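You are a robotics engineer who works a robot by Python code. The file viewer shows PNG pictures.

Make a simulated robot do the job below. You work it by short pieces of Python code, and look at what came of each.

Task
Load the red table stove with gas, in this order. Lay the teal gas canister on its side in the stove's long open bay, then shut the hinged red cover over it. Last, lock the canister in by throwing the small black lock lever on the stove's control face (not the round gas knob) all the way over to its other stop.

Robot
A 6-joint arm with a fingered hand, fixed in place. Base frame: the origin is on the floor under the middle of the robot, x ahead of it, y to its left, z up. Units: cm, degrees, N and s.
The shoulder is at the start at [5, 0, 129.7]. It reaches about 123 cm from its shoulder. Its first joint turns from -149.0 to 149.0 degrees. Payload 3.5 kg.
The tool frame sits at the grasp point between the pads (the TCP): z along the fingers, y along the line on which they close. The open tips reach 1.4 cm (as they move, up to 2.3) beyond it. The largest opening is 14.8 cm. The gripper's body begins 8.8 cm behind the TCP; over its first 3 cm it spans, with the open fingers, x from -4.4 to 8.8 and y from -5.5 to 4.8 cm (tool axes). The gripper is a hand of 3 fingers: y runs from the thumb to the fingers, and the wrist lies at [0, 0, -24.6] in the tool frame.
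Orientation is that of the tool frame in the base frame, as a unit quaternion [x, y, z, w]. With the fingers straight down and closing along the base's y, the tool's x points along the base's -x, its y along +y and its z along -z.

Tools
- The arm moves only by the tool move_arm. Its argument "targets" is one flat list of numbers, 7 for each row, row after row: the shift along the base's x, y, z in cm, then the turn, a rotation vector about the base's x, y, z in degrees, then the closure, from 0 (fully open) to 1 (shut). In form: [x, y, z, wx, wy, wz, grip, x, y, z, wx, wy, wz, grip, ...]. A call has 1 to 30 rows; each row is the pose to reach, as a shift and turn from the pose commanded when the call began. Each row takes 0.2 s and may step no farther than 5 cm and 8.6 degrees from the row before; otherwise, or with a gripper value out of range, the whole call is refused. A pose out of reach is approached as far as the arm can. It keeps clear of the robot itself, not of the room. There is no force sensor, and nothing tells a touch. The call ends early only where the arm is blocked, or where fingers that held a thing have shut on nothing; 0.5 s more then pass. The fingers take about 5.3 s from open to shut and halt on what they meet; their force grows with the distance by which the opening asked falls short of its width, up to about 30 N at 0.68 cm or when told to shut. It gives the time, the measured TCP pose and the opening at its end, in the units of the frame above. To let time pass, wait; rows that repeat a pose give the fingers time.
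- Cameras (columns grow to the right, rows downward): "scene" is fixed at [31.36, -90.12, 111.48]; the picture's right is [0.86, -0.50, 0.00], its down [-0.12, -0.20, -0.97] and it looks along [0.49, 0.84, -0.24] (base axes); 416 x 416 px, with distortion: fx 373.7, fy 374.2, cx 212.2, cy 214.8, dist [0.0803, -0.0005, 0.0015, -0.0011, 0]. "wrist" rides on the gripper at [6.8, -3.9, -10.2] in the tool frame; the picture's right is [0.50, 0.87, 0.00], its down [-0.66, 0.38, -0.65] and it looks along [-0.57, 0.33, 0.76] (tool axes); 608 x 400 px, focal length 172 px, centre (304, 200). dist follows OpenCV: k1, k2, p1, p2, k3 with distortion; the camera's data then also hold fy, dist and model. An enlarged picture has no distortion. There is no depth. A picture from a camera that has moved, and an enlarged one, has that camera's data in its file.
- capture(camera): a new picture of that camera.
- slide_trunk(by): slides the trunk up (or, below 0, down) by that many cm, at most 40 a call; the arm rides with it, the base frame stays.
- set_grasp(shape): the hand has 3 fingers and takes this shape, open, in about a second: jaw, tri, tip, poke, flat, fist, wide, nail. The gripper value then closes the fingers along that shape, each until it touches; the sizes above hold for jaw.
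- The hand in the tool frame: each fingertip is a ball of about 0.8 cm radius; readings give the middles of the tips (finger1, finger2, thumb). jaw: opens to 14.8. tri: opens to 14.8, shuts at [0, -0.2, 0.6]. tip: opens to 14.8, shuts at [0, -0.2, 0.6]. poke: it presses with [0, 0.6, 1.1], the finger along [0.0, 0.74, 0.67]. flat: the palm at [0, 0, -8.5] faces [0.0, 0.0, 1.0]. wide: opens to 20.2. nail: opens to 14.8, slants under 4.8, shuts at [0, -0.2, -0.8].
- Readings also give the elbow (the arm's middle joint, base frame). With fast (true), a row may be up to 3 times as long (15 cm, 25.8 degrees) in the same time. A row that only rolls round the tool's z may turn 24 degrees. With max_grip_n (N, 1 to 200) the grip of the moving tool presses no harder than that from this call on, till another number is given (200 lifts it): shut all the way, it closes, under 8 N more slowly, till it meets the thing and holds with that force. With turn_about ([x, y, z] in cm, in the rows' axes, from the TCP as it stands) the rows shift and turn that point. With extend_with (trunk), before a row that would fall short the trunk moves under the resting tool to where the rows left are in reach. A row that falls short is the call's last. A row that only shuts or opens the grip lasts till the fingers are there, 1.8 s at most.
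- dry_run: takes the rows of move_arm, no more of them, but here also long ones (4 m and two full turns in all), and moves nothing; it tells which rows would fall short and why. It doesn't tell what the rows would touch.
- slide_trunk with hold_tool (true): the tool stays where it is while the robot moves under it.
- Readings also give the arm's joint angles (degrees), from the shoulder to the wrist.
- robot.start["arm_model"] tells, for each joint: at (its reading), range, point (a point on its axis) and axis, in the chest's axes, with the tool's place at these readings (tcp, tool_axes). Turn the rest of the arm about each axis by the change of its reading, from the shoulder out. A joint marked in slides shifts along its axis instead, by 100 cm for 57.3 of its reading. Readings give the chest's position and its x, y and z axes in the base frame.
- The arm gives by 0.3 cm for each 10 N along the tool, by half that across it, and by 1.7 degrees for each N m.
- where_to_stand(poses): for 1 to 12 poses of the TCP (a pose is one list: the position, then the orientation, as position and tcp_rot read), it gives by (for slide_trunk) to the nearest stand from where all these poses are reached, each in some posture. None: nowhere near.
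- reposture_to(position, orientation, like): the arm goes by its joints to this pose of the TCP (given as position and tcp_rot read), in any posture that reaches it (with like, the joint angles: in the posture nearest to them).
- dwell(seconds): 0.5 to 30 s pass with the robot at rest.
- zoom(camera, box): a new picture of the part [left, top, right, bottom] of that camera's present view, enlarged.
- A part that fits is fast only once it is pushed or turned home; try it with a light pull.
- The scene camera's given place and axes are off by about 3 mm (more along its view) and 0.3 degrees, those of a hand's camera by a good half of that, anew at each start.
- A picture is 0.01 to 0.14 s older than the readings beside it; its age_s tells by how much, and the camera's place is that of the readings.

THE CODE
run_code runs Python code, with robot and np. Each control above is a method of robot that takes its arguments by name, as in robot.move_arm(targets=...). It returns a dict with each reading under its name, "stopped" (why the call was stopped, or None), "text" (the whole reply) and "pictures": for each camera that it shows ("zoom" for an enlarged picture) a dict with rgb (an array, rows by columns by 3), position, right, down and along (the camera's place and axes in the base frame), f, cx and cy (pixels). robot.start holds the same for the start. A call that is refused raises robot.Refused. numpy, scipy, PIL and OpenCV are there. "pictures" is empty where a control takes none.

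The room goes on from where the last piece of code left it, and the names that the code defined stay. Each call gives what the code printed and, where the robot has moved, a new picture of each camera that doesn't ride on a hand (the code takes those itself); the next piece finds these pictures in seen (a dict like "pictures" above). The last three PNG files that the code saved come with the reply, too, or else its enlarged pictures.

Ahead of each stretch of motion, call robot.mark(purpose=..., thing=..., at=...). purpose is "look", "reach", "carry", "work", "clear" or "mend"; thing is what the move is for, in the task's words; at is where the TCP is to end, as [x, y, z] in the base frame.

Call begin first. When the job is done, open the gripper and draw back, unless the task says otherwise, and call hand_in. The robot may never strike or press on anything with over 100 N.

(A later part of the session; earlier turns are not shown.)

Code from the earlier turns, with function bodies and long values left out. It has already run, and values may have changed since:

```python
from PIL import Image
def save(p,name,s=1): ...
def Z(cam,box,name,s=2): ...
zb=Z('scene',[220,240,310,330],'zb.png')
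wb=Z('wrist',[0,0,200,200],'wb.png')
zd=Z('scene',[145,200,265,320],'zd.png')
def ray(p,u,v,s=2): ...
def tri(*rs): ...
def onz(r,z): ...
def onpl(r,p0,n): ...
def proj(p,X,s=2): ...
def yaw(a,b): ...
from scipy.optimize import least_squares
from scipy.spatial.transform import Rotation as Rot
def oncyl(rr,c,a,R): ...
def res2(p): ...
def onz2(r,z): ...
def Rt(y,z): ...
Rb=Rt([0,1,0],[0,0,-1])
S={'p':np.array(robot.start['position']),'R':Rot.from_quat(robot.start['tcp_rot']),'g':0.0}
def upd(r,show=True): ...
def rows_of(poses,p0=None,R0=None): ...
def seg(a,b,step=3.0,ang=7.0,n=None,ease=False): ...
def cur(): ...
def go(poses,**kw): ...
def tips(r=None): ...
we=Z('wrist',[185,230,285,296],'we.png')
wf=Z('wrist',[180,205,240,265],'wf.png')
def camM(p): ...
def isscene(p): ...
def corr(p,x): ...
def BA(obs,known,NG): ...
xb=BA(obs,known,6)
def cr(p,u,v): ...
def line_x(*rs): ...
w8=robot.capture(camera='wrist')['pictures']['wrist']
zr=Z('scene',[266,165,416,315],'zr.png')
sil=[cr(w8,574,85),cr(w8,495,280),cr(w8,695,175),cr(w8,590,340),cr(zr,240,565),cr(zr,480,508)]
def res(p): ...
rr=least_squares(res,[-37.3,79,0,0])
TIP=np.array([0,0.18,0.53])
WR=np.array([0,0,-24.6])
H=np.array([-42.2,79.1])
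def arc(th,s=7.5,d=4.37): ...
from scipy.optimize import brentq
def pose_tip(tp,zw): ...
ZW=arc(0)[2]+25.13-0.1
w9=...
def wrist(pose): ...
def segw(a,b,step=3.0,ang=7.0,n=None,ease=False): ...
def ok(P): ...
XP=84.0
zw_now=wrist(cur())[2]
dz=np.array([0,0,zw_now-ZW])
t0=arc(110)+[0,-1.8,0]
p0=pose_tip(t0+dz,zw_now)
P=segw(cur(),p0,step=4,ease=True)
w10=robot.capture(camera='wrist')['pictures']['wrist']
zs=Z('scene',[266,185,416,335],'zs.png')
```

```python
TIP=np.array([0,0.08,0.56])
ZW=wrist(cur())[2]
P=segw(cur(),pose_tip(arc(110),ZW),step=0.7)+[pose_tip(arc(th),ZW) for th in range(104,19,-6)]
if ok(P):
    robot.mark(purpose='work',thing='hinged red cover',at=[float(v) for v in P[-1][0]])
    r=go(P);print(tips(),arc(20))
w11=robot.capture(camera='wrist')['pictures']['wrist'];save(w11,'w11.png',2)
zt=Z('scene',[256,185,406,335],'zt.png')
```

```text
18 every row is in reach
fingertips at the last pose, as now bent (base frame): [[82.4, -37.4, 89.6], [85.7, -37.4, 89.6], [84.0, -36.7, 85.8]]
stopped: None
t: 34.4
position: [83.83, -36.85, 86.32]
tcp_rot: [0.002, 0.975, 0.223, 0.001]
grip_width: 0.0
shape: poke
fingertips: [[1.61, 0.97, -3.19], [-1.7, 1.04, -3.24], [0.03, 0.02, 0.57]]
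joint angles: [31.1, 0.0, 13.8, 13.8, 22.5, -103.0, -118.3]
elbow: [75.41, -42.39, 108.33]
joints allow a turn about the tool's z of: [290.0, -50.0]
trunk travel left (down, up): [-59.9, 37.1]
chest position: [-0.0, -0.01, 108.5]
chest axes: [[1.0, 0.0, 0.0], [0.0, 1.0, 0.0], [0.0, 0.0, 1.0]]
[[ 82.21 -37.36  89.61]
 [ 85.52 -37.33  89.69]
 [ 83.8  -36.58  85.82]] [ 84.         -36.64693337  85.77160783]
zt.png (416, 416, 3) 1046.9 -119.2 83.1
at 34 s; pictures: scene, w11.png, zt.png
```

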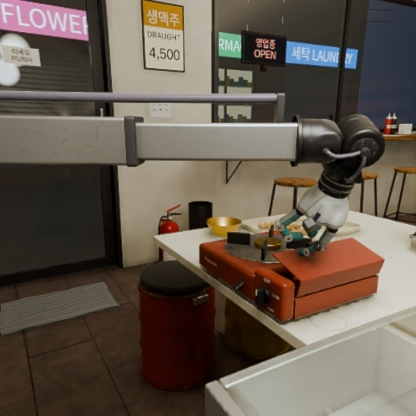

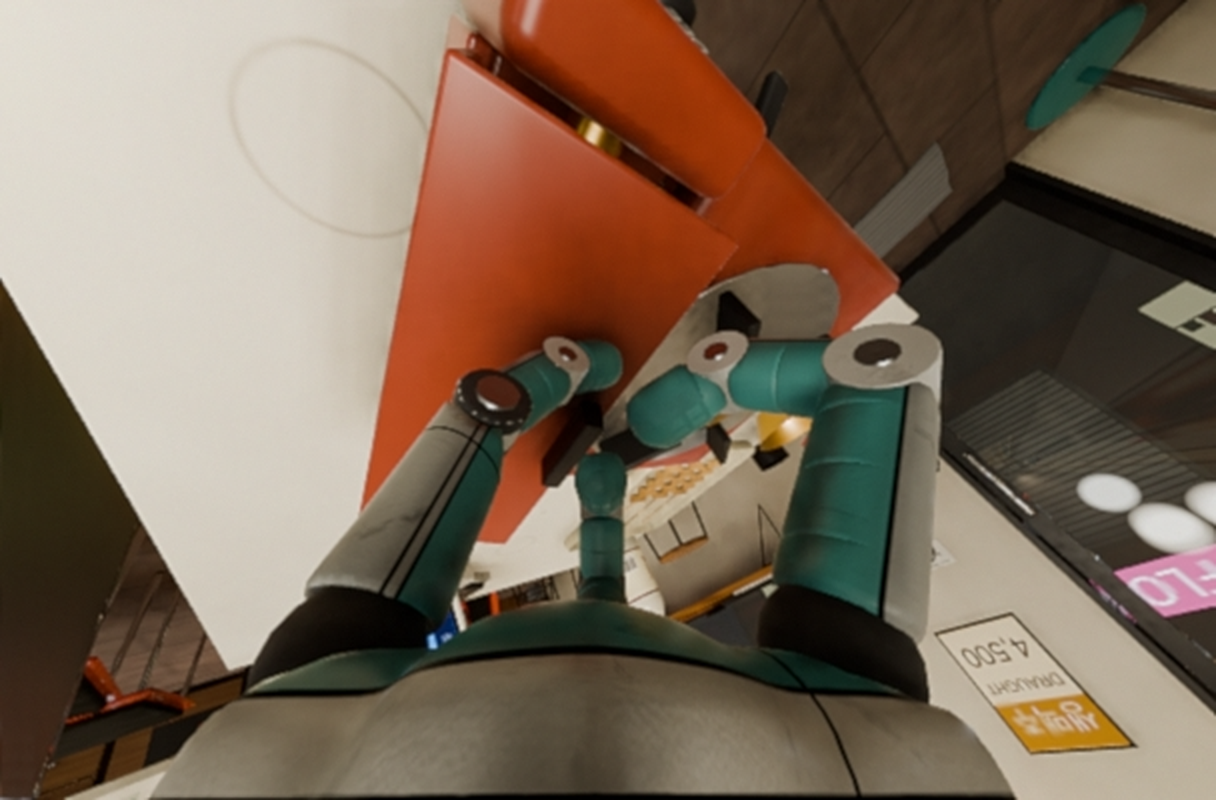

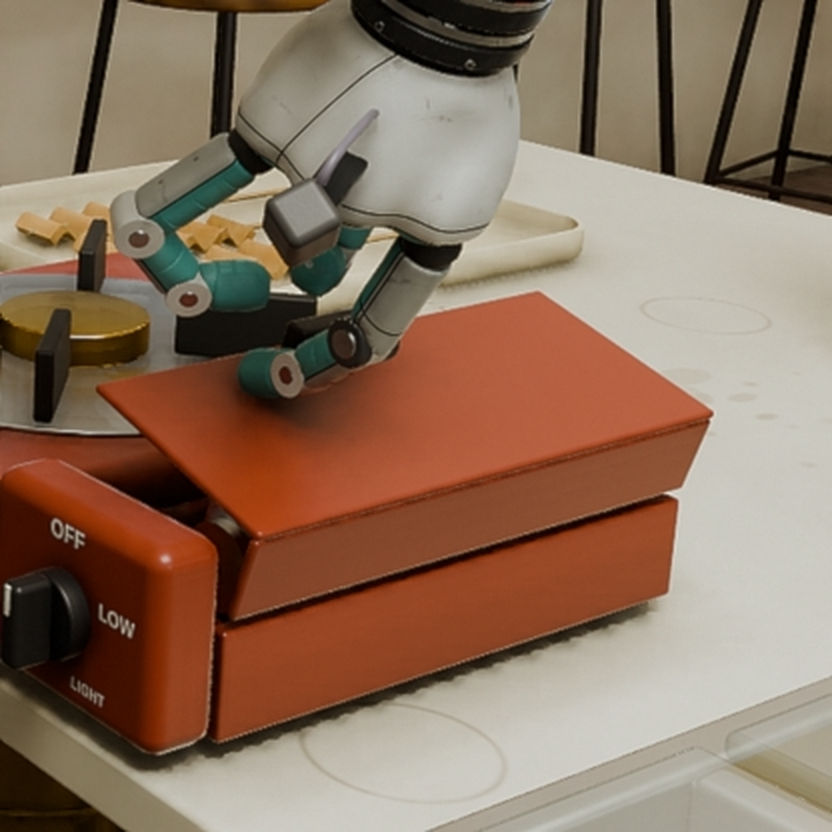

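```python
a1=tri(cr(w11,738,247),cr(zt,97,387));b1=tri(cr(w11,449,50),cr(zt,256,538))
a0=tri(cr(w10,793,286),cr(zs,345,483));b0=tri(cr(w10,718,213),cr(zs,260,698))
print(a0,b0,a1,b1)
A0,B0,A1,B1=[q[0][1:] for q in (a0,b0,a1,b1)]
th0=np.arctan2(*(A0-B0)[::-1]);th1=np.arctan2(*(A1-B1)[::-1]);print(np.degrees([th0,th1]))
def R2(t): return np.array([[np.cos(t),-np.sin(t)],[np.sin(t),np.cos(t)]])
Rr=R2(th1-th0);Hh=np.linalg.solve(np.eye(2)-Rr,(A1+B1)/2-Rr@(A0+B0)/2);print('hinge',Hh,'closed',Hh+R2(-th1)@(A1-Hh),Hh+R2(-th1)@(B1-Hh))
wk=Z('wrist',[360,20,420,80],'wk.png')
```

```text
(array([ 78.11, -48.82,  86.89]), [0.03, 0.03]) (array([ 78.18, -45.89,  78.36]), [0.05, 0.05]) (array([ 78.23, -34.18,  85.43]), [0.07, 0.07]) (array([ 78.14, -42.92,  82.8 ]), [0.03, 0.03])
[108.95726614  16.74734646]
hinge [-42.23569468  79.13411356] closed [-32.70751288  82.84169424] [-41.83464277  82.84169424]
wk.png (400, 608, 3) 1149.4 -269.3 1200.0
at 34 s; pictures: wk.png
```

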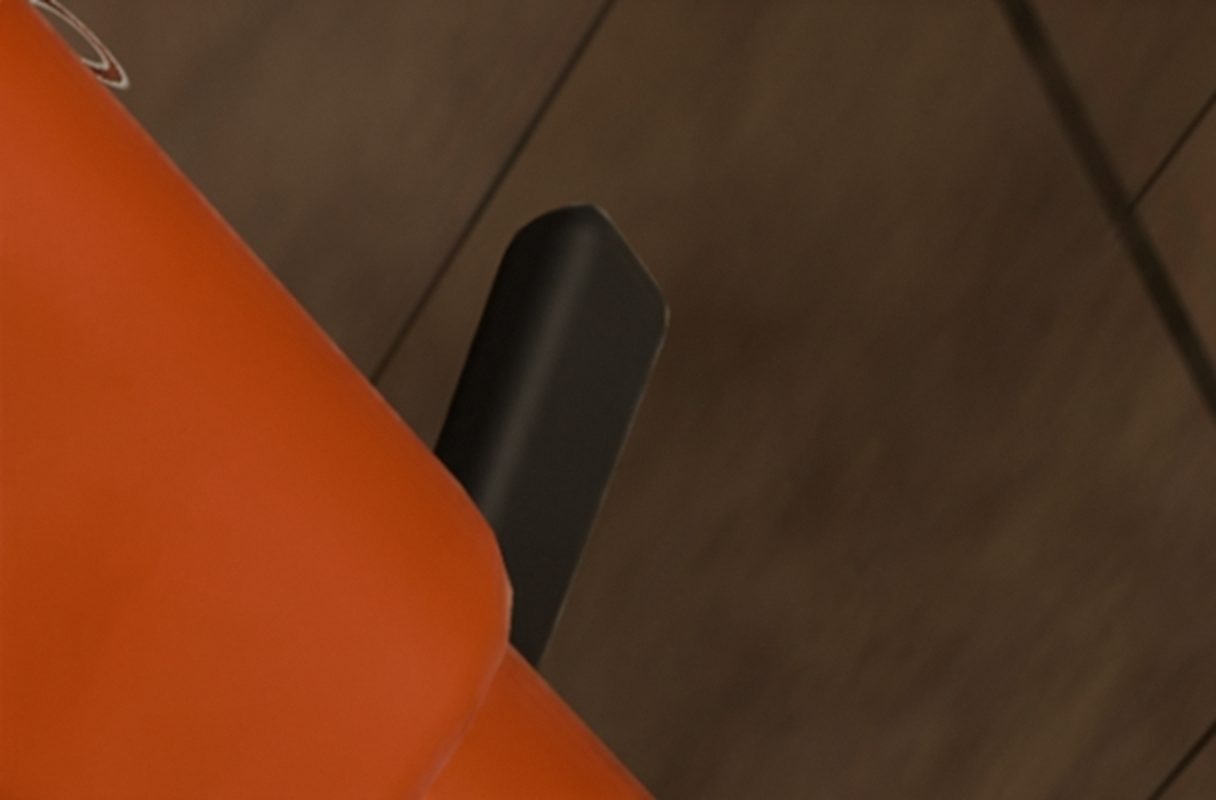

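```python
ZW=wrist(cur())[2];print(ZW)
P=[pose_tip(arc(th),ZW) for th in (16,12,8.5,5.5,3.2,1.5,0.3)]
print([round(float(np.degrees((p[1]*Rb.inv()).magnitude())),1) for p in P])
if ok(P):
    robot.mark(purpose='work',thing='hinged red cover',at=[float(v) for v in P[-1][0]])
    r=go(P);print(tips(),arc(0.3))
w12=robot.capture(camera='wrist')['pictures']['wrist'];save(w12,'w12.png',2)
zu=Z('scene',[256,185,406,335],'zu.png')
```

```text
108.47416205582195
[23.1, 20.5, 17.7, 14.8, 12.0, 9.4, 7.0]
7 every row is in reach
fingertips at the last pose, as now bent (base frame): [[82.5, -34.4, 87.3], [85.8, -34.4, 87.3], [84.1, -34.9, 83.5]]
stopped: None
t: 36.3
position: [84.08, -35.11, 84.11]
tcp_rot: [0.002, 0.998, 0.061, 0.001]
grip_width: 0.0
shape: poke
fingertips: [[1.61, 0.97, -3.19], [-1.7, 1.04, -3.24], [0.02, 0.49, 0.31]]
joint angles: [25.7, 0.0, 12.6, 12.5, 6.4, -92.9, -115.4]
elbow: [75.36, -33.38, 108.07]
joints allow a turn about the tool's z of: [280.0, -50.0]
trunk travel left (down, up): [-59.9, 37.1]
chest position: [-0.12, 0.09, 108.41]
chest axes: [[1.0, -0.0005, 0.001], [0.0005, 1.0, 0.0], [-0.001, 0.0, 1.0]]
[[ 82.47 -34.53  87.39]
 [ 85.78 -34.48  87.46]
 [ 84.06 -34.59  83.86]] [ 84.         -34.72298397  83.50920983]
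zu.png (416, 416, 3) 1046.9 -119.2 83.1
at 36 s; pictures: scene, w12.png, zu.png
```

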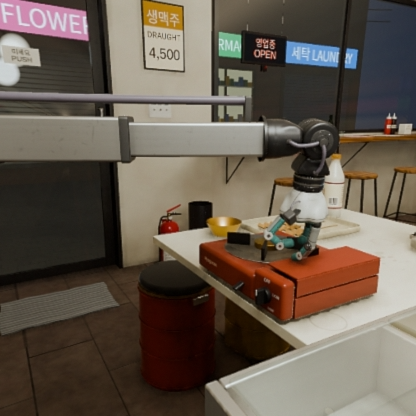

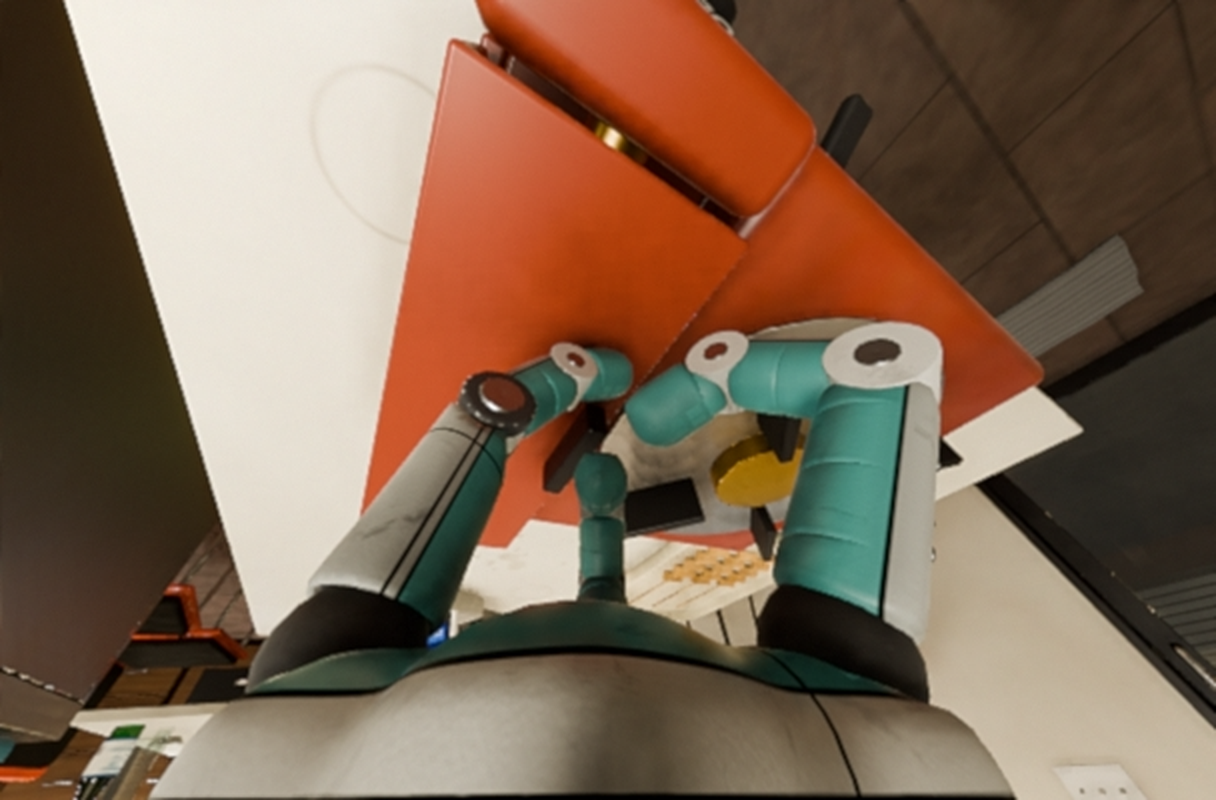

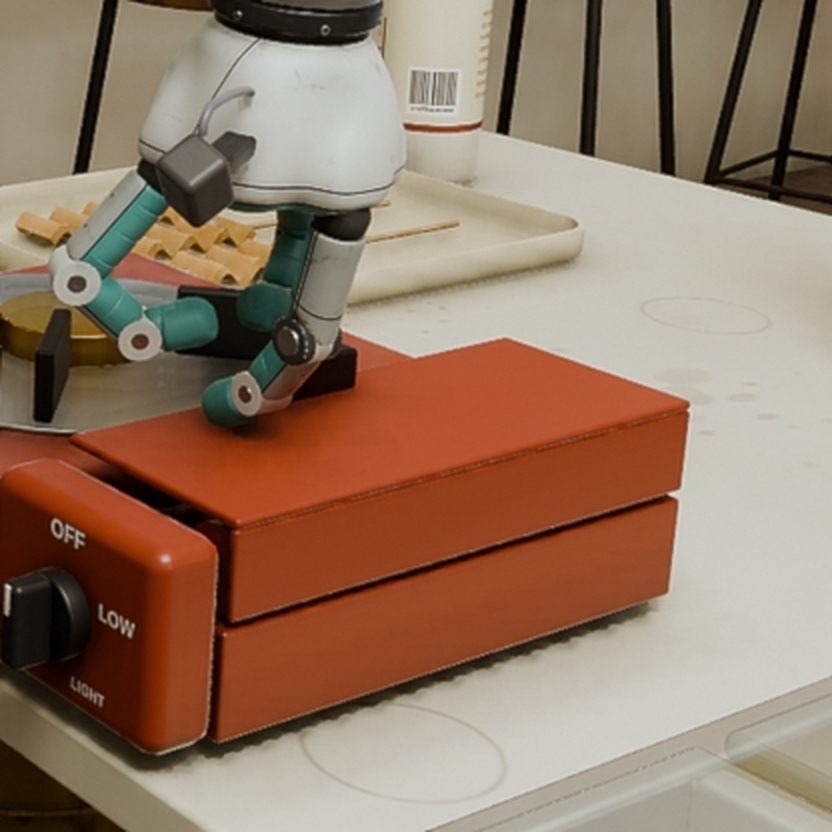

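```python
a2=tri(cr(w12,747,244),cr(zu,69,439));b2=tri(cr(w12,450,40),cr(zu,235,526));print(a2,b2,np.degrees(np.arctan2(*(a2[0]-b2[0])[:0:-1])))
wl=Z('wrist',[395,35,450,90],'wl.png')
zv=Z('scene',[222,270,256,304],'zv.png')
```

```text
(array([ 78.26, -32.81,  82.85]), [0.05, 0.05]) (array([ 78.23, -41.9 ,  82.84]), [0.09, 0.09]) 0.06303163520255967
wl.png (400, 608, 3) 1253.9 -557.8 1200.0
zv.png (416, 416, 3) 4584.9 -120.3 -672.7
at 36 s; pictures: wl.png, zv.png
```

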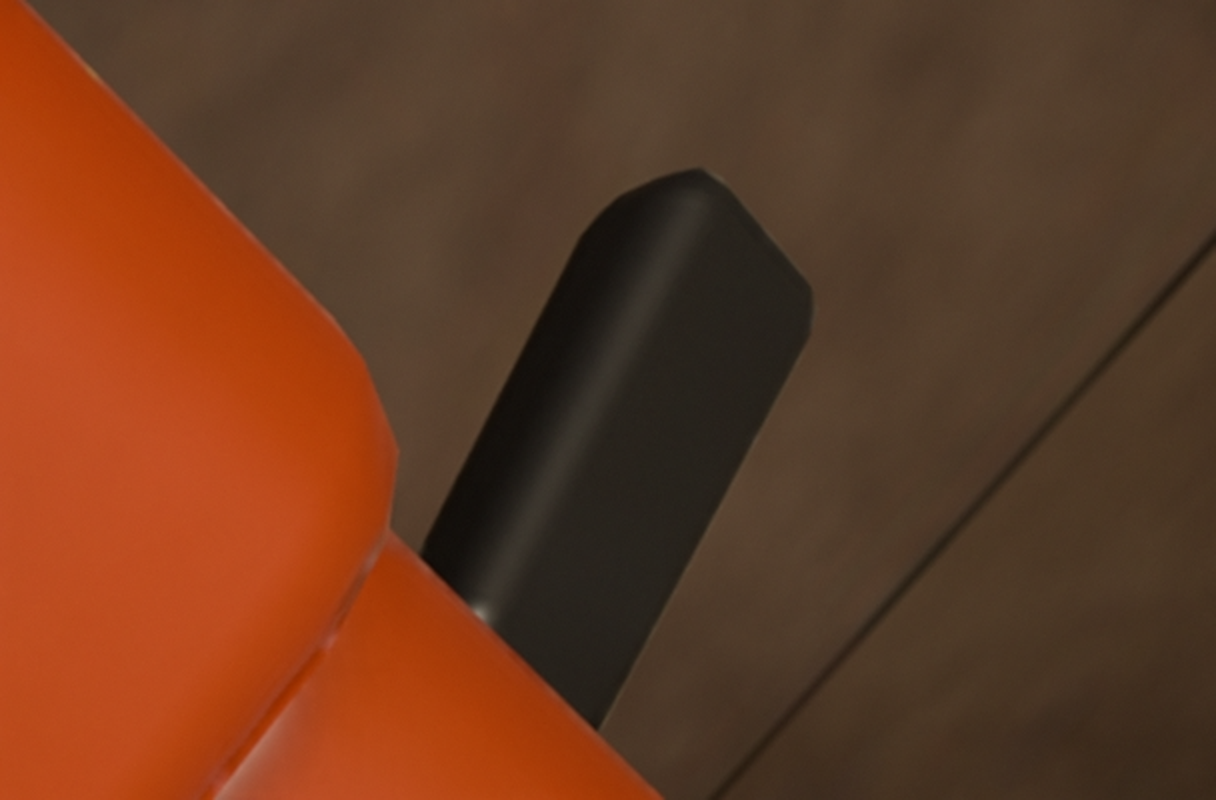

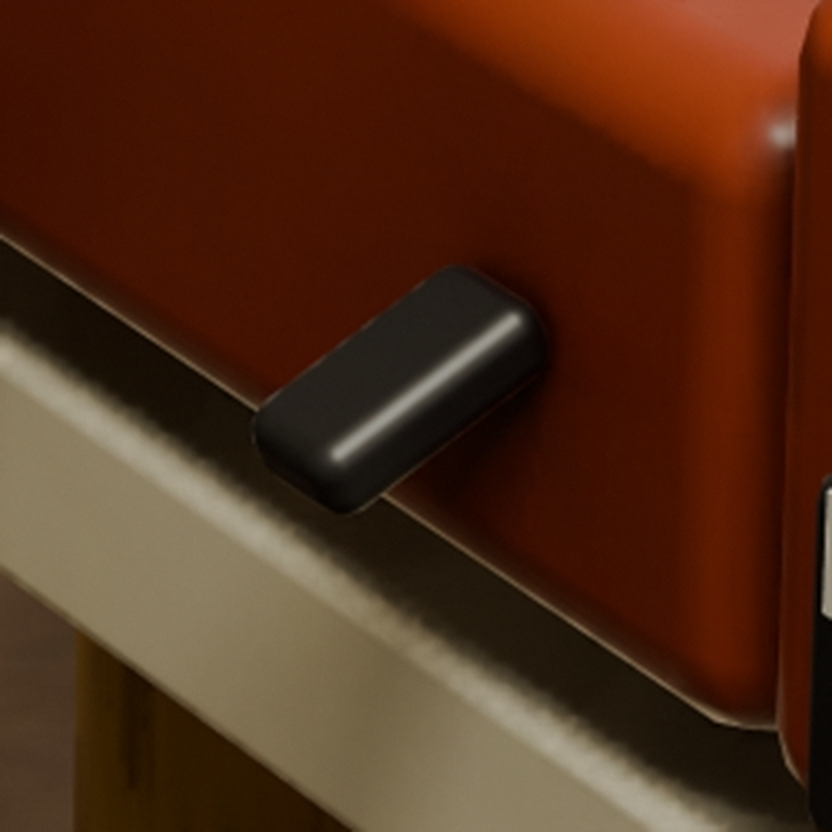

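```python
def fitlever(sil,p0,fix=None):
    def res(p):
        c=p[:3];R=Rot.from_euler('zy',[p[4],p[3]],degrees=True).as_matrix();h=(p[5:8] if fix is None else fix)-0.25
        out=[]
        for o,d in sil:
            t0=(c-o)@d;ts=t0+np.linspace(-3,3,601)
            q=np.abs((o+ts[:,None]*d-c)@R)-h
            sd=np.linalg.norm(np.maximum(q,0),axis=1)+np.minimum(q.max(1),0)-0.25
            out.append(sd.min())
        return out
    r=least_squares(res,p0,diff_step=None,x_scale=[1,1,1,30,30,1,1,1][:len(p0)]);return r
sil=[cr(zv,*p) for p in [(252,432),(265,402),(350,335),(440,270),(460,265),(525,303),(550,345),(535,380),(450,443),(360,508),(340,514),(275,475)]]
sil+=[cr(wl,*p) for p in [(425,545),(580,240),(625,195),(700,168),(760,235),(812,298),(805,345),(603,722)]]
sil+=[cr(wk,*p) for p in [(436,448),(505,255),(545,213),(595,205),(667,305),(662,342),(540,660)]]
sil+=[cr(wf,*p) for p in [(511,191),(462,153),(440,160),(432,190),(498,247)]]
rr=fitlever(sil,[73.7,-28.8,77.4,-20,0,1.5,0.7,0.4]);print(rr.x.round(2),rr.fun.round(2));LV=rr.x
R=Rot.from_euler('zy',[LV[4],LV[3]],degrees=True);print('ends',LV[:3]+R.apply([LV[5],0,0]),LV[:3]-R.apply([LV[5],0,0]))
print('H',tri(cr(wb,605,250),cr(zd,414,403)),'table',onz(cr(w10,598,0),74),onz(cr(w10,775,168),74),onz(cr(zd,830,805),74))
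print('knob tip',tri(cr(w10,933,186),cr(zb,335,465)))
```

```text
[ 73.64 -29.02  77.45 -25.63  -0.91   1.26   0.68   0.37] [ 0.02  0.01  0.03  0.01 -0.    0.    0.    0.03  0.02 -0.01  0.01  0.04
  0.02  0.04 -0.04 -0.07 -0.1  -0.08 -0.03 -0.01 -0.02 -0.02  0.04  0.05
  0.06  0.03  0.01 -0.01 -0.04  0.03  0.02 -0.01]
ends [ 74.77948812 -29.04365963  77.99603197] [ 72.50458153 -29.00337655  76.90479083]
H (array([ 74.77, -12.06,  78.08]), [0.02, 0.02]) table [ 74.94 -53.18  74.  ] [ 75.   -40.97  74.  ] [ 74.51 -37.29  74.  ]
knob tip (array([ 72.16, -37.29,  80.06]), [0.13, 0.13])
at 36 s; pictures: none, as the robot has not moved
```

```python
t=np.radians(55);RL=Rt([np.cos(t),0,np.sin(t)],[np.sin(t),0,-np.cos(t)])
ZW=wrist(cur())[2]
tp0=S['p']+S['R'].apply(TIP);tp1=np.array([70.3,-29.0,0])
n=19;P=[];rv=(RL*S['R'].inv()).as_rotvec();print(np.degrees(np.linalg.norm(rv)))
w=np.r_[0.5,np.ones(n-4),0.8,0.55,0.25];ts=np.cumsum(w)/w.sum()
for tt in ts:
    R=Rot.from_rotvec(rv*tt)*S['R'];u=np.clip((tt-0.18)/0.82,0,1);u=0.5-0.5*np.cos(np.pi*u)
    p=tp0+(tp1-tp0)*u-R.apply(TIP);p[2]=ZW-R.apply(WR)[2];P.append((p,R,0.0))
    print((p+R.apply(TIP)).round(2),(p+R.apply([0,-1.5,-0.85])).round(1),(p+R.apply([0,-3,-3.9])).round(1),(p+R.apply([3.3,1.9,-2.8])).round(1),(p+R.apply([-3.3,1.9,-2.8])).round(1))
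ok(P)
```

```text
99.28690912115235
[ 84.08 -34.96  83.64] [ 84.  -36.7  84.8] [ 83.8 -38.6  87.6] [ 80.8 -33.5  87.2] [ 87.4 -33.8  87.3]
[ 84.08 -34.96  83.84] [ 83.8 -36.7  84.9] [ 83.4 -38.7  87.7] [ 80.8 -33.3  87.3] [ 87.3 -34.2  87.7]
[ 84.08 -34.96  84.13] [ 83.6 -36.8  85.1] [ 82.9 -38.8  87.8] [ 80.8 -33.2  87.5] [ 87.2 -34.6  88.1]
[ 84.05 -34.95  84.49] [ 83.4 -36.7  85.4] [ 82.4 -38.8  87.9] [ 80.8 -33.   87.8] [ 87.  -35.   88.6]
[ 83.73 -34.81  84.92] [ 82.9 -36.6  85.7] [ 81.6 -38.6  88.1] [ 80.5 -32.7  88.2] [ 86.5 -35.3  89.1]
[ 83.09 -34.53  85.43] [ 82.  -36.2  86.2] [ 80.5 -38.3  88.4] [ 79.9 -32.3  88.7] [ 85.7 -35.4  89.7]
[ 82.15 -34.13  86.  ] [ 80.9 -35.7  86.6] [ 79.2 -37.7  88.7] [ 79.1 -31.7  89.2] [ 84.5 -35.4  90.3]
[ 80.97 -33.62  86.62] [ 79.6 -35.1  87.1] [ 77.6 -37.   89.1] [ 78.  -31.1  89.8] [ 83.  -35.2  91. ]
[ 79.59 -33.02  87.3 ] [ 78.1 -34.4  87.7] [ 75.8 -36.2  89.5] [ 76.7 -30.4  90.5] [ 81.3 -35.   91.6]
[ 78.1  -32.37  88.03] [ 76.5 -33.7  88.3] [ 74.  -35.3  90. ] [ 75.3 -29.6  91.2] [ 79.5 -34.6  92.3]
[ 76.56 -31.71  88.79] [ 74.8 -32.9  89. ] [ 72.1 -34.4  90.5] [ 73.9 -28.8  92. ] [ 77.6 -34.2  93.1]
[ 75.05 -31.05  89.58] [ 73.2 -32.1  89.6] [ 70.4 -33.4  91. ] [ 72.5 -28.1  92.8] [ 75.7 -33.8  93.8]
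[ 73.65 -30.45  90.39] [ 71.7 -31.3  90.3] [ 68.7 -32.4  91.5] [ 71.3 -27.4  93.6] [ 73.9 -33.4  94.5]
[ 72.42 -29.92  91.21] [ 70.4 -30.6  91.1] [ 67.3 -31.5  92.1] [ 70.2 -26.8  94.5] [ 72.2 -33.   95.2]
[ 71.44 -29.49  92.04] [ 69.4 -30.   91.8] [ 66.2 -30.7  92.7] [ 69.3 -26.3  95.3] [ 70.8 -32.7  95.9]
[ 70.74 -29.19  92.87] [ 68.7 -29.5  92.5] [ 65.4 -29.9  93.3] [ 68.8 -25.9  96.2] [ 69.7 -32.5  96.6]
[ 70.41 -29.05  93.52] [ 68.3 -29.2  93.1] [ 65.  -29.4  93.7] [ 68.6 -25.8  96.9] [ 69.  -32.3  97.1]
[ 70.31 -29.    93.96] [ 68.2 -29.1  93.5] [ 64.9 -29.1  94.1] [ 68.6 -25.7  97.4] [ 68.7 -32.3  97.4]
[ 70.3  -29.    94.16] [ 68.2 -29.   93.7] [ 64.9 -29.   94.2] [ 68.6 -25.7  97.6] [ 68.6 -32.3  97.6]
19 every row is in reach
fingertips at the last pose, as now bent (base frame): [[67.8, -27.3, 97.0], [67.8, -30.6, 97.0], [70.4, -28.8, 94.6]]
at 36 s; pictures: scene
```

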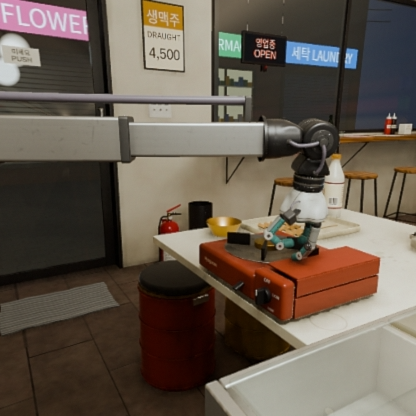

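```python
robot.mark(purpose='reach',thing='small black lock lever',at=[69.8,-29.0,75.4])
r=go(P);print(tips(),wrist(cur()))
if abs(tips()[2][0]-70.3)<0.6 and abs(tips()[2][1]+29)<0.6:
    r=upd(robot.slide_trunk(by=float(75.1-tips()[2][2])));print(tips(),wrist(cur()))
w13=robot.capture(camera='wrist')['pictures']['wrist'];save(w13,'w13.png',2)
zw=Z('scene',[170,230,290,350],'zw.png')
```

```text
stopped: None
t: 40.7
position: [69.82, -28.89, 94.38]
tcp_rot: [0.626, 0.628, 0.325, 0.328]
grip_width: 0.0
shape: poke
fingertips: [[1.61, 0.97, -3.19], [-1.7, 1.04, -3.24], [0.02, -0.09, 0.59]]
joint angles: [32.8, 0.0, 2.6, 2.6, 37.7, -46.4, -48.6]
elbow: [41.28, -23.49, 108.54]
joints allow a turn about the tool's z of: [220.0, -120.0]
trunk travel left (down, up): [-59.9, 37.1]
chest position: [-0.02, -0.04, 108.46]
chest axes: [[1.0, 0.0, 0.0], [0.0, 1.0, 0.0001], [0.0, -0.0001, 1.0]]
[[ 67.76 -27.27  97.  ]
 [ 67.76 -30.58  97.1 ]
 [ 70.25 -28.87  93.97]] [ 49.66514497 -28.8295503  108.48454411]
t: 43.4
position: [69.86, -28.8, 75.58]
tcp_rot: [0.625, 0.629, 0.326, 0.329]
grip_width: 0.0
shape: poke
fingertips: [[1.61, 0.97, -3.19], [-1.7, 1.04, -3.24], [0.02, -0.09, 0.59]]
joint angles: [32.8, 0.0, 2.6, 2.6, 37.9, -46.3, -48.8]
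elbow: [41.46, -23.59, 89.47]
trunk travel left (down, up): [-41.1, 55.9]
chest position: [0.01, 0.05, 89.55]
chest axes: [[1.0, 0.0, 0.0], [0.0, 1.0, 0.0], [0.0, 0.0, 1.0]]
[[ 67.79 -27.18  78.19]
 [ 67.8  -30.49  78.3 ]
 [ 70.29 -28.78  75.17]] [ 49.66981172 -28.77192878  89.6340211 ]
zw.png (416, 416, 3) 1298.0 146.4 -50.1
at 43 s; pictures: scene, w13.png, zw.png
```

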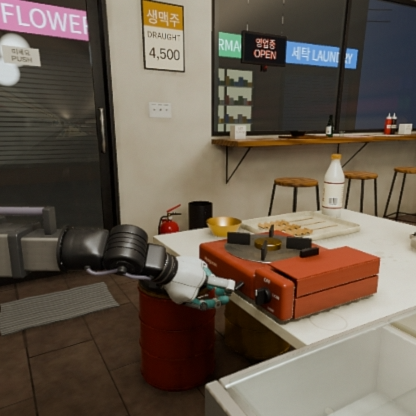

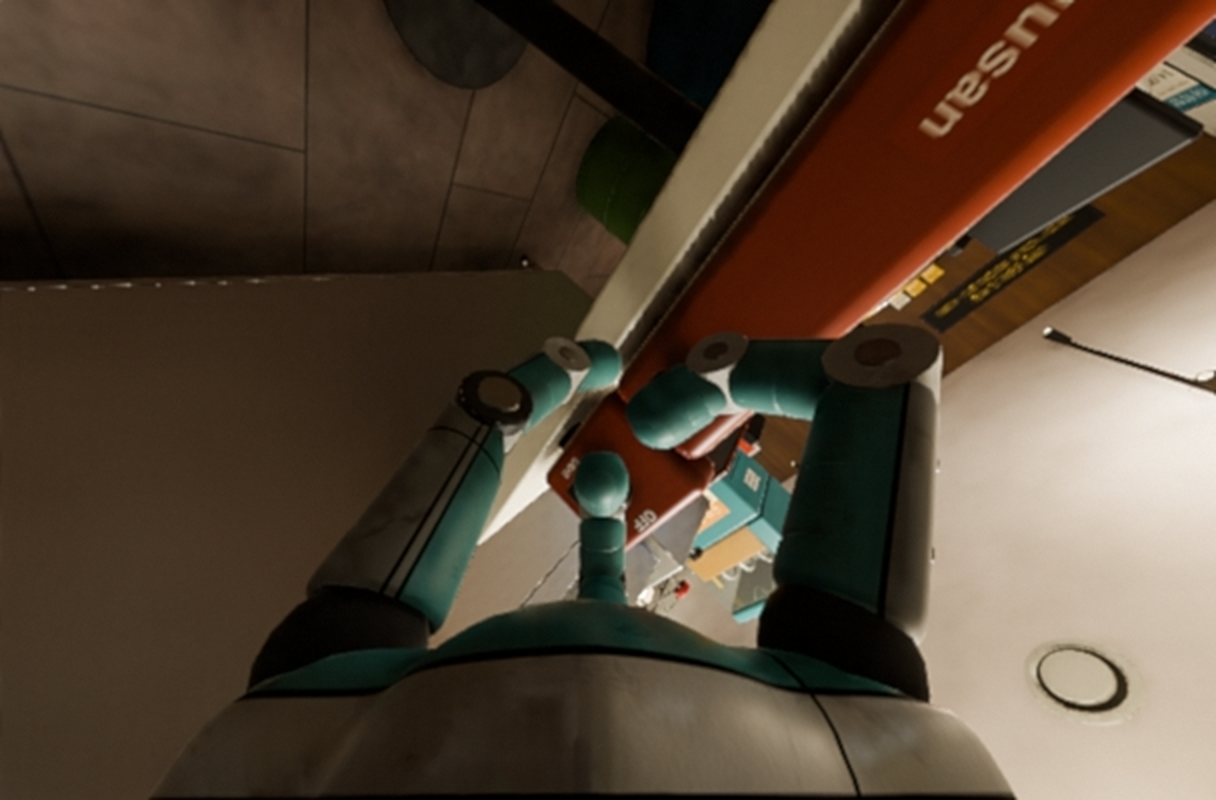

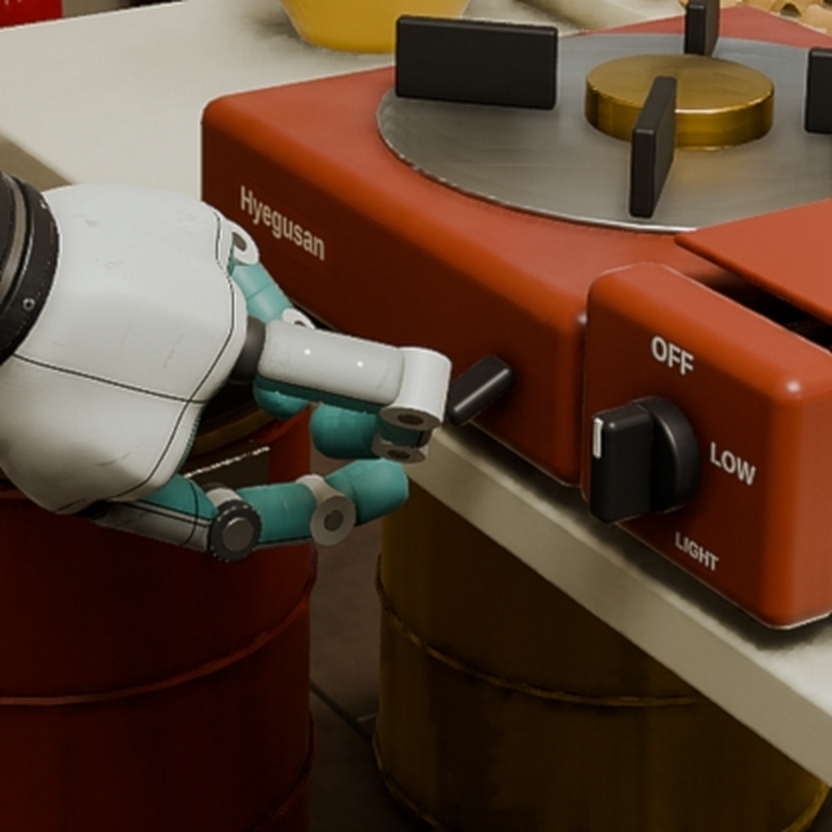

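```python
print(proj(corr(zw,xb),tips()))
robot.mark(purpose='reach',thing='small black lock lever',at=[72.5,-29.0,75.6])
r=upd(robot.move_arm(targets=[0.9,-0.07,0,0,0,0,0, 1.9,-0.14,0,0,0,0,0, 2.65,-0.17,0,0,0,0,0]),False);print(tips())
zx=Z('scene',[205,255,275,325],'zx.png')
robot.mark(purpose='work',thing='small black lock lever',at=[72.5,-29.0,77.9])
r=upd(robot.slide_trunk(by=2.3));print(tips())
w14=robot.capture(camera='wrist')['pictures']['wrist'];save(w14,'w14.png',2)
zy=Z('scene',[205,255,275,325],'zy.png')
```

```text
[[281.67657013 385.59793297]
 [338.11977483 423.26778294]
 [377.83508848 478.78625861]]
[[ 70.47 -27.39  78.09]
 [ 70.48 -30.7   78.2 ]
 [ 72.97 -28.99  75.07]]
zx.png (416, 416, 3) 2226.0 42.8 -236.3
t: 45.0
position: [72.52, -28.97, 77.91]
tcp_rot: [0.625, 0.629, 0.326, 0.328]
grip_width: 0.0
shape: poke
fingertips: [[1.61, 0.97, -3.19], [-1.7, 1.04, -3.24], [0.07, -0.1, 0.6]]
joint angles: [31.5, 0.0, 3.3, 3.3, 36.8, -45.6, -47.2]
elbow: [43.42, -23.83, 91.94]
trunk travel left (down, up): [-43.4, 53.6]
chest position: [0.01, -0.14, 91.87]
chest axes: [[1.0, 0.0, 0.0], [0.0, 1.0, 0.0], [0.0, 0.0, 1.0]]
[[ 70.45 -27.35  80.52]
 [ 70.46 -30.66  80.63]
 [ 72.95 -28.9   77.48]]
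zy.png (416, 416, 3) 2226.0 42.8 -236.3
at 45 s; pictures: scene, zx.png, w14.png, zy.png
```

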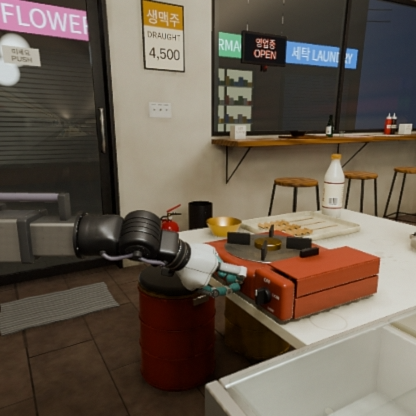

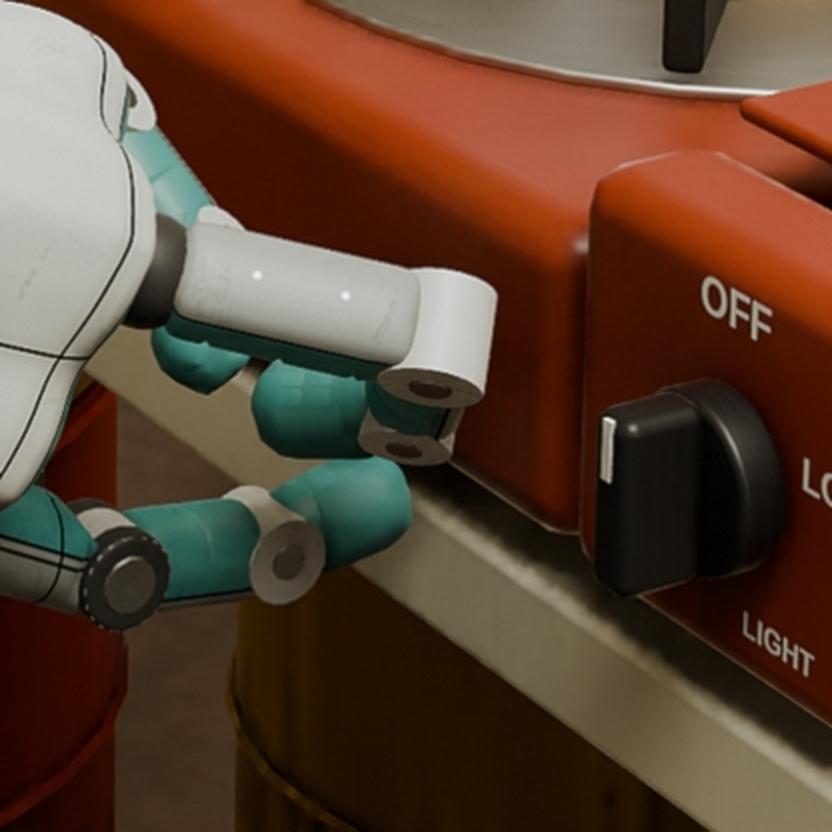

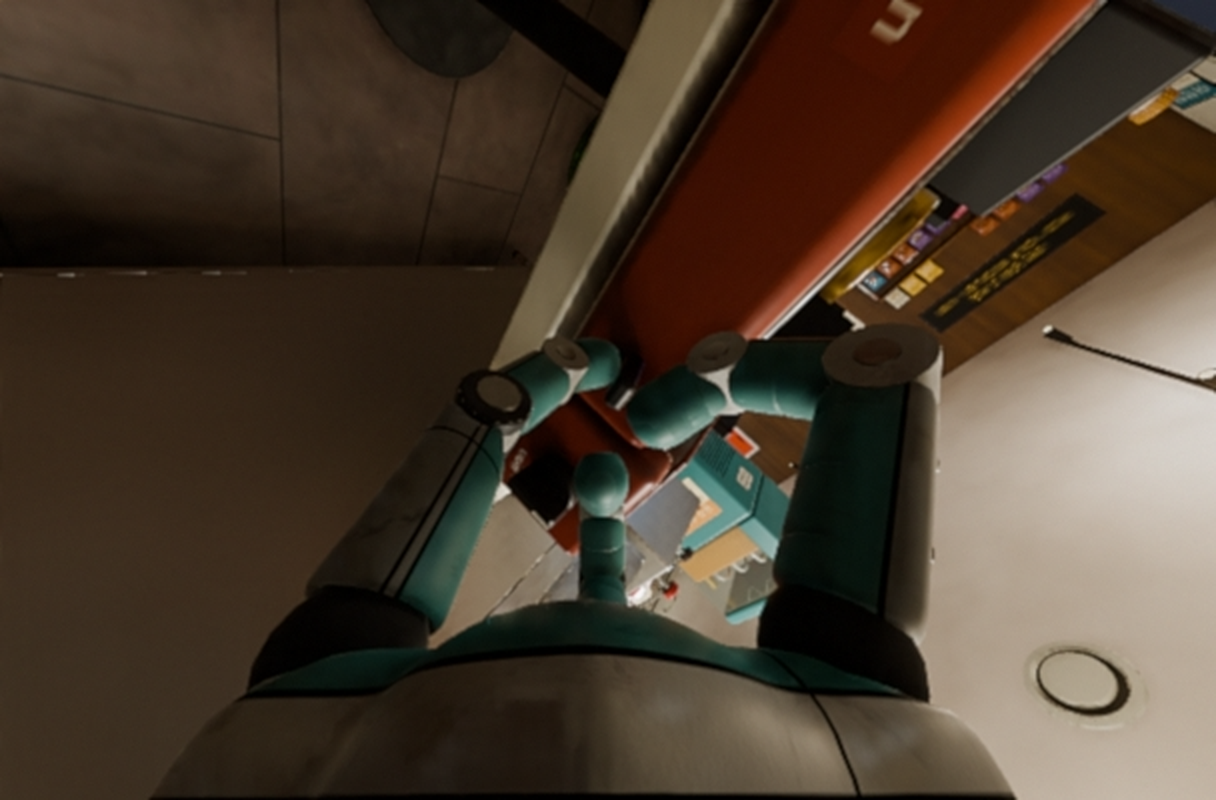

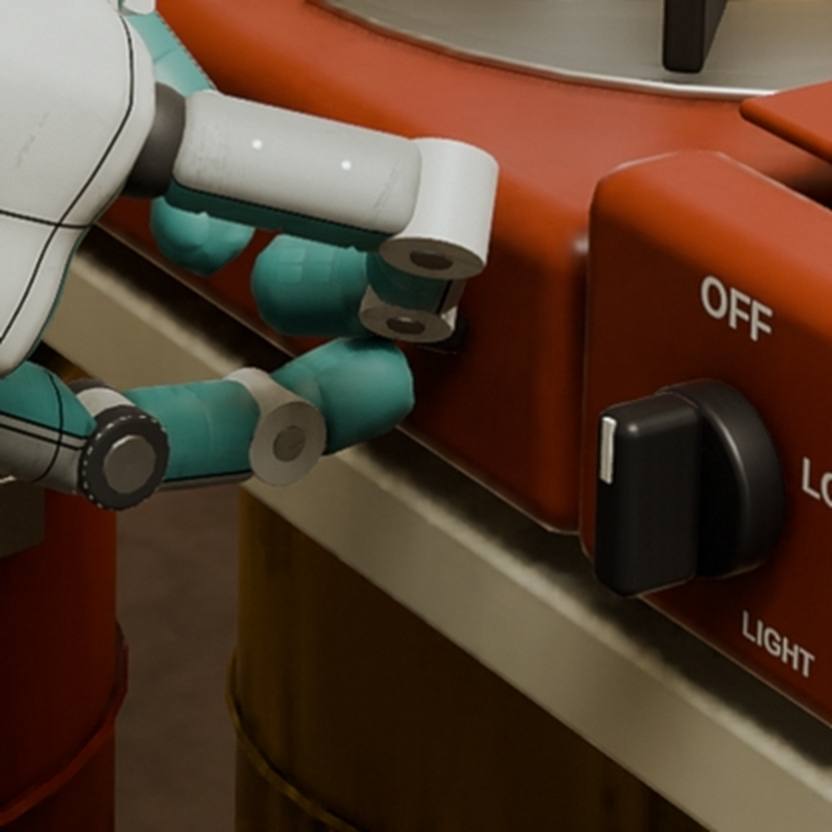

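```python
import cv2
def bright(p,name,s=2,gam=0.55,pts=()):
    im=(255*(p['rgb']/255.)**gam).astype(np.uint8);im=cv2.resize(im,None,fx=s,fy=s,interpolation=cv2.INTER_CUBIC)
    for q in pts: cv2.circle(im,(int(q[0]),int(q[1])),3,(255,255,0),-1)
    Image.fromarray(im).save(name)
wm=robot.zoom(camera='wrist',box=[280,158,340,218])['pictures']['zoom']
def lv(a,s=2.55,y=-28.33): a=np.radians(a);return [74.8-s*np.cos(a),y,78+s*np.sin(a)]
bright(wm,'wm.png',pts=proj(corr(wm,xb),[lv(0,0)]+[lv(a) for a in (0,10,20,30,40)]))
```

```text
at 45 s; pictures: wm.png
```

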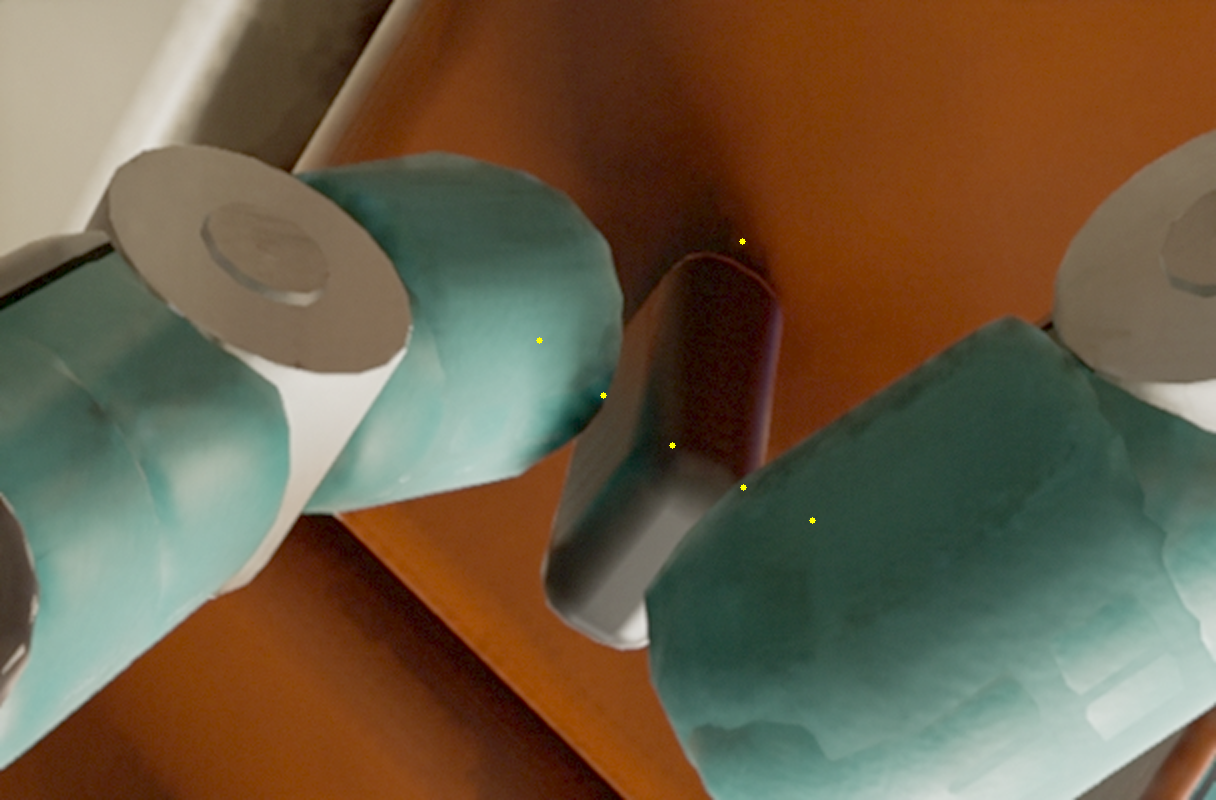

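```python
robot.mark(purpose='work',thing='small black lock lever',at=[72.5,-29.0,78.2])
r=upd(robot.slide_trunk(by=0.3));print(tips())
wn=robot.zoom(camera='wrist',box=[280,158,340,218])['pictures']['zoom']
bright(wn,'wn.png',pts=proj(corr(wn,xb),[lv(0,0)]+[lv(a) for a in (0,10,20,30,40)]))
zz=Z('scene',[205,255,275,325],'zz.png')
```

```text
t: 45.8
position: [72.59, -28.97, 78.08]
tcp_rot: [0.624, 0.628, 0.327, 0.329]
grip_width: 0.0
shape: poke
fingertips: [[1.61, 0.97, -3.19], [-1.7, 1.04, -3.24], [-0.03, 0.02, 0.67]]
joint angles: [31.5, 0.0, 3.3, 3.3, 37.0, -45.4, -47.4]
elbow: [43.92, -23.75, 91.77]
trunk travel left (down, up): [-43.7, 53.3]
chest position: [-0.07, -0.03, 91.94]
chest axes: [[1.0, 0.0, -0.0001], [0.0, 1.0, 0.0], [0.0001, 0.0, 1.0]]
[[ 70.51 -27.35  80.68]
 [ 70.52 -30.66  80.79]
 [ 73.15 -29.    77.72]]
zz.png (416, 416, 3) 2226.0 42.8 -236.3
at 46 s; pictures: scene, wn.png, zz.png
```

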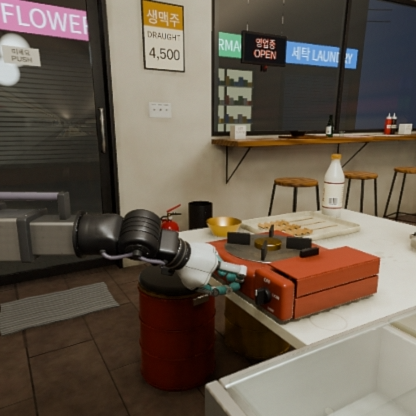

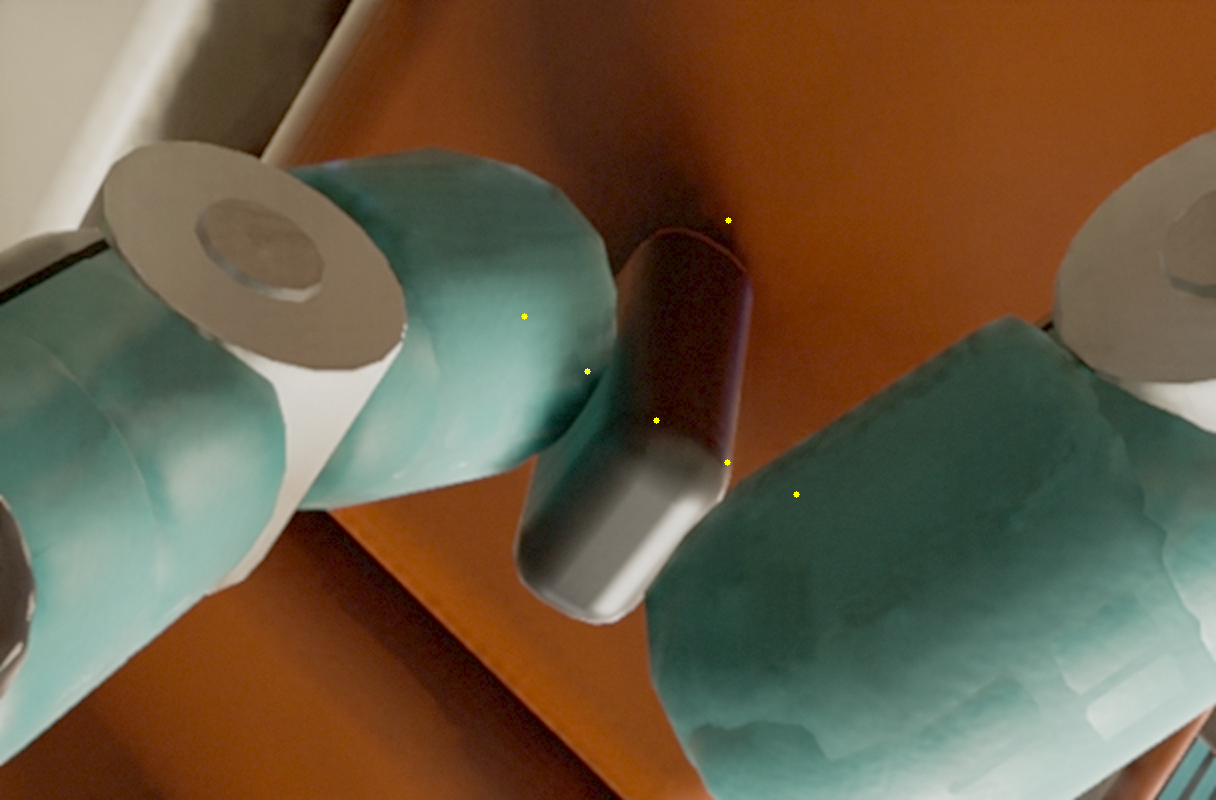

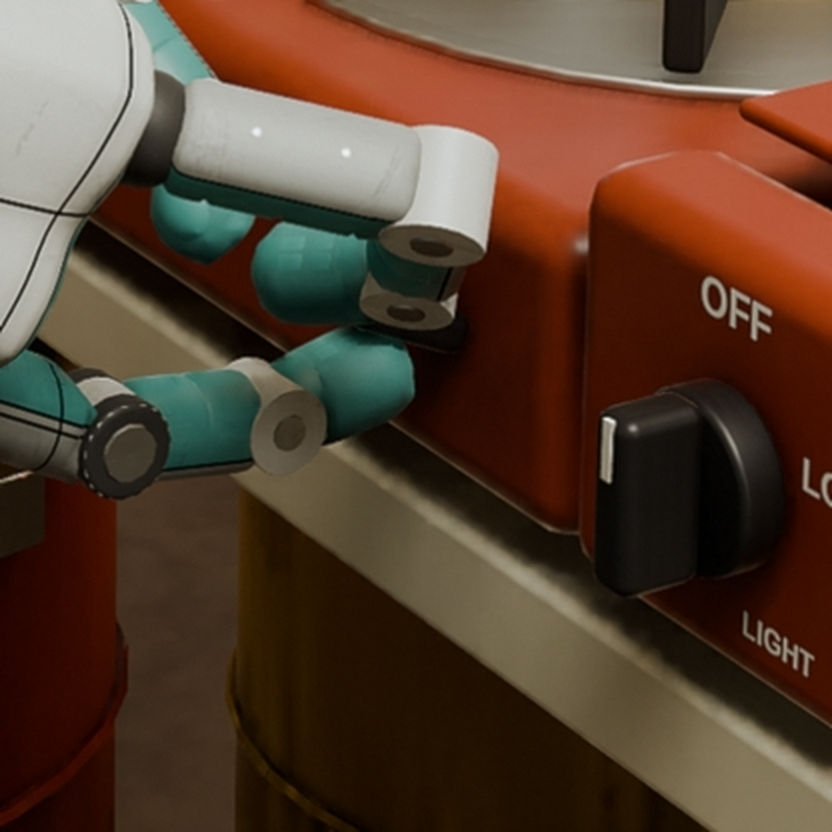

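```python
P=seg(cur(),(S['p']+[-12.5,0,0],S['R'],0.0),step=3.0,ease=True)
if ok(P):
    robot.mark(purpose='clear',thing='small black lock lever',at=[float(v) for v in P[-1][0]])
    r=go(P)
    if S['p'][0]<62: r=upd(robot.set_grasp(shape='jaw'));print(tips())
f1=Z('scene',[150,150,416,416],'f1.png')
f2=Z('scene',[220,240,310,330],'f2.png')
f3=Z('scene',[256,185,406,335],'f3.png')
```

```text
7 every row is in reach
fingertips at the last pose, as now bent (base frame): [[57.9, -27.4, 80.7], [57.9, -30.7, 80.7], [60.5, -29.0, 77.7]]
stopped: None
t: 47.5
position: [60.04, -28.99, 78.11]
tcp_rot: [0.624, 0.629, 0.327, 0.329]
grip_width: 0.0
shape: poke
fingertips: [[1.61, 0.97, -3.19], [-1.7, 1.04, -3.24], [-0.03, 0.02, 0.67]]
joint angles: [39.8, 0.0, 0.4, 0.4, 42.6, -50.8, -55.9]
elbow: [32.22, -22.46, 92.21]
joints allow a turn about the tool's z of: [220.0, -110.0]
trunk travel left (down, up): [-43.7, 53.3]
chest position: [0.01, -0.1, 92.07]
chest axes: [[1.0, 0.0, 0.0001], [0.0, 1.0, 0.0], [-0.0001, 0.0, 1.0]]
t: 48.4
position: [60.06, -28.99, 78.09]
tcp_rot: [0.624, 0.629, 0.327, 0.329]
grip_width: 14.63
shape: jaw
fingertips: [[6.99, 4.01, 0.57], [-6.97, 4.04, 0.62], [-0.07, -8.02, 0.71]]
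joint angles: [39.8, 0.0, 0.4, 0.4, 42.6, -50.8, -55.9]
elbow: [32.22, -22.46, 92.21]
trunk travel left (down, up): [-43.7, 53.3]
chest position: [0.01, -0.1, 92.07]
chest axes: [[1.0, 0.0, 0.0], [0.0, 1.0, 0.0], [0.0, 0.0, 1.0]]
[[ 62.78 -21.97  81.02]
 [ 62.91 -35.93  81.1 ]
 [ 56.07 -29.12  71.1 ]]
f1.png (416, 416, 3) 595.3 98.5 103.4
f2.png (416, 416, 3) 1737.0 -36.2 -115.2
f3.png (416, 416, 3) 1046.9 -119.2 83.1
at 48 s; pictures: scene, f1.png, f2.png, f3.png
```

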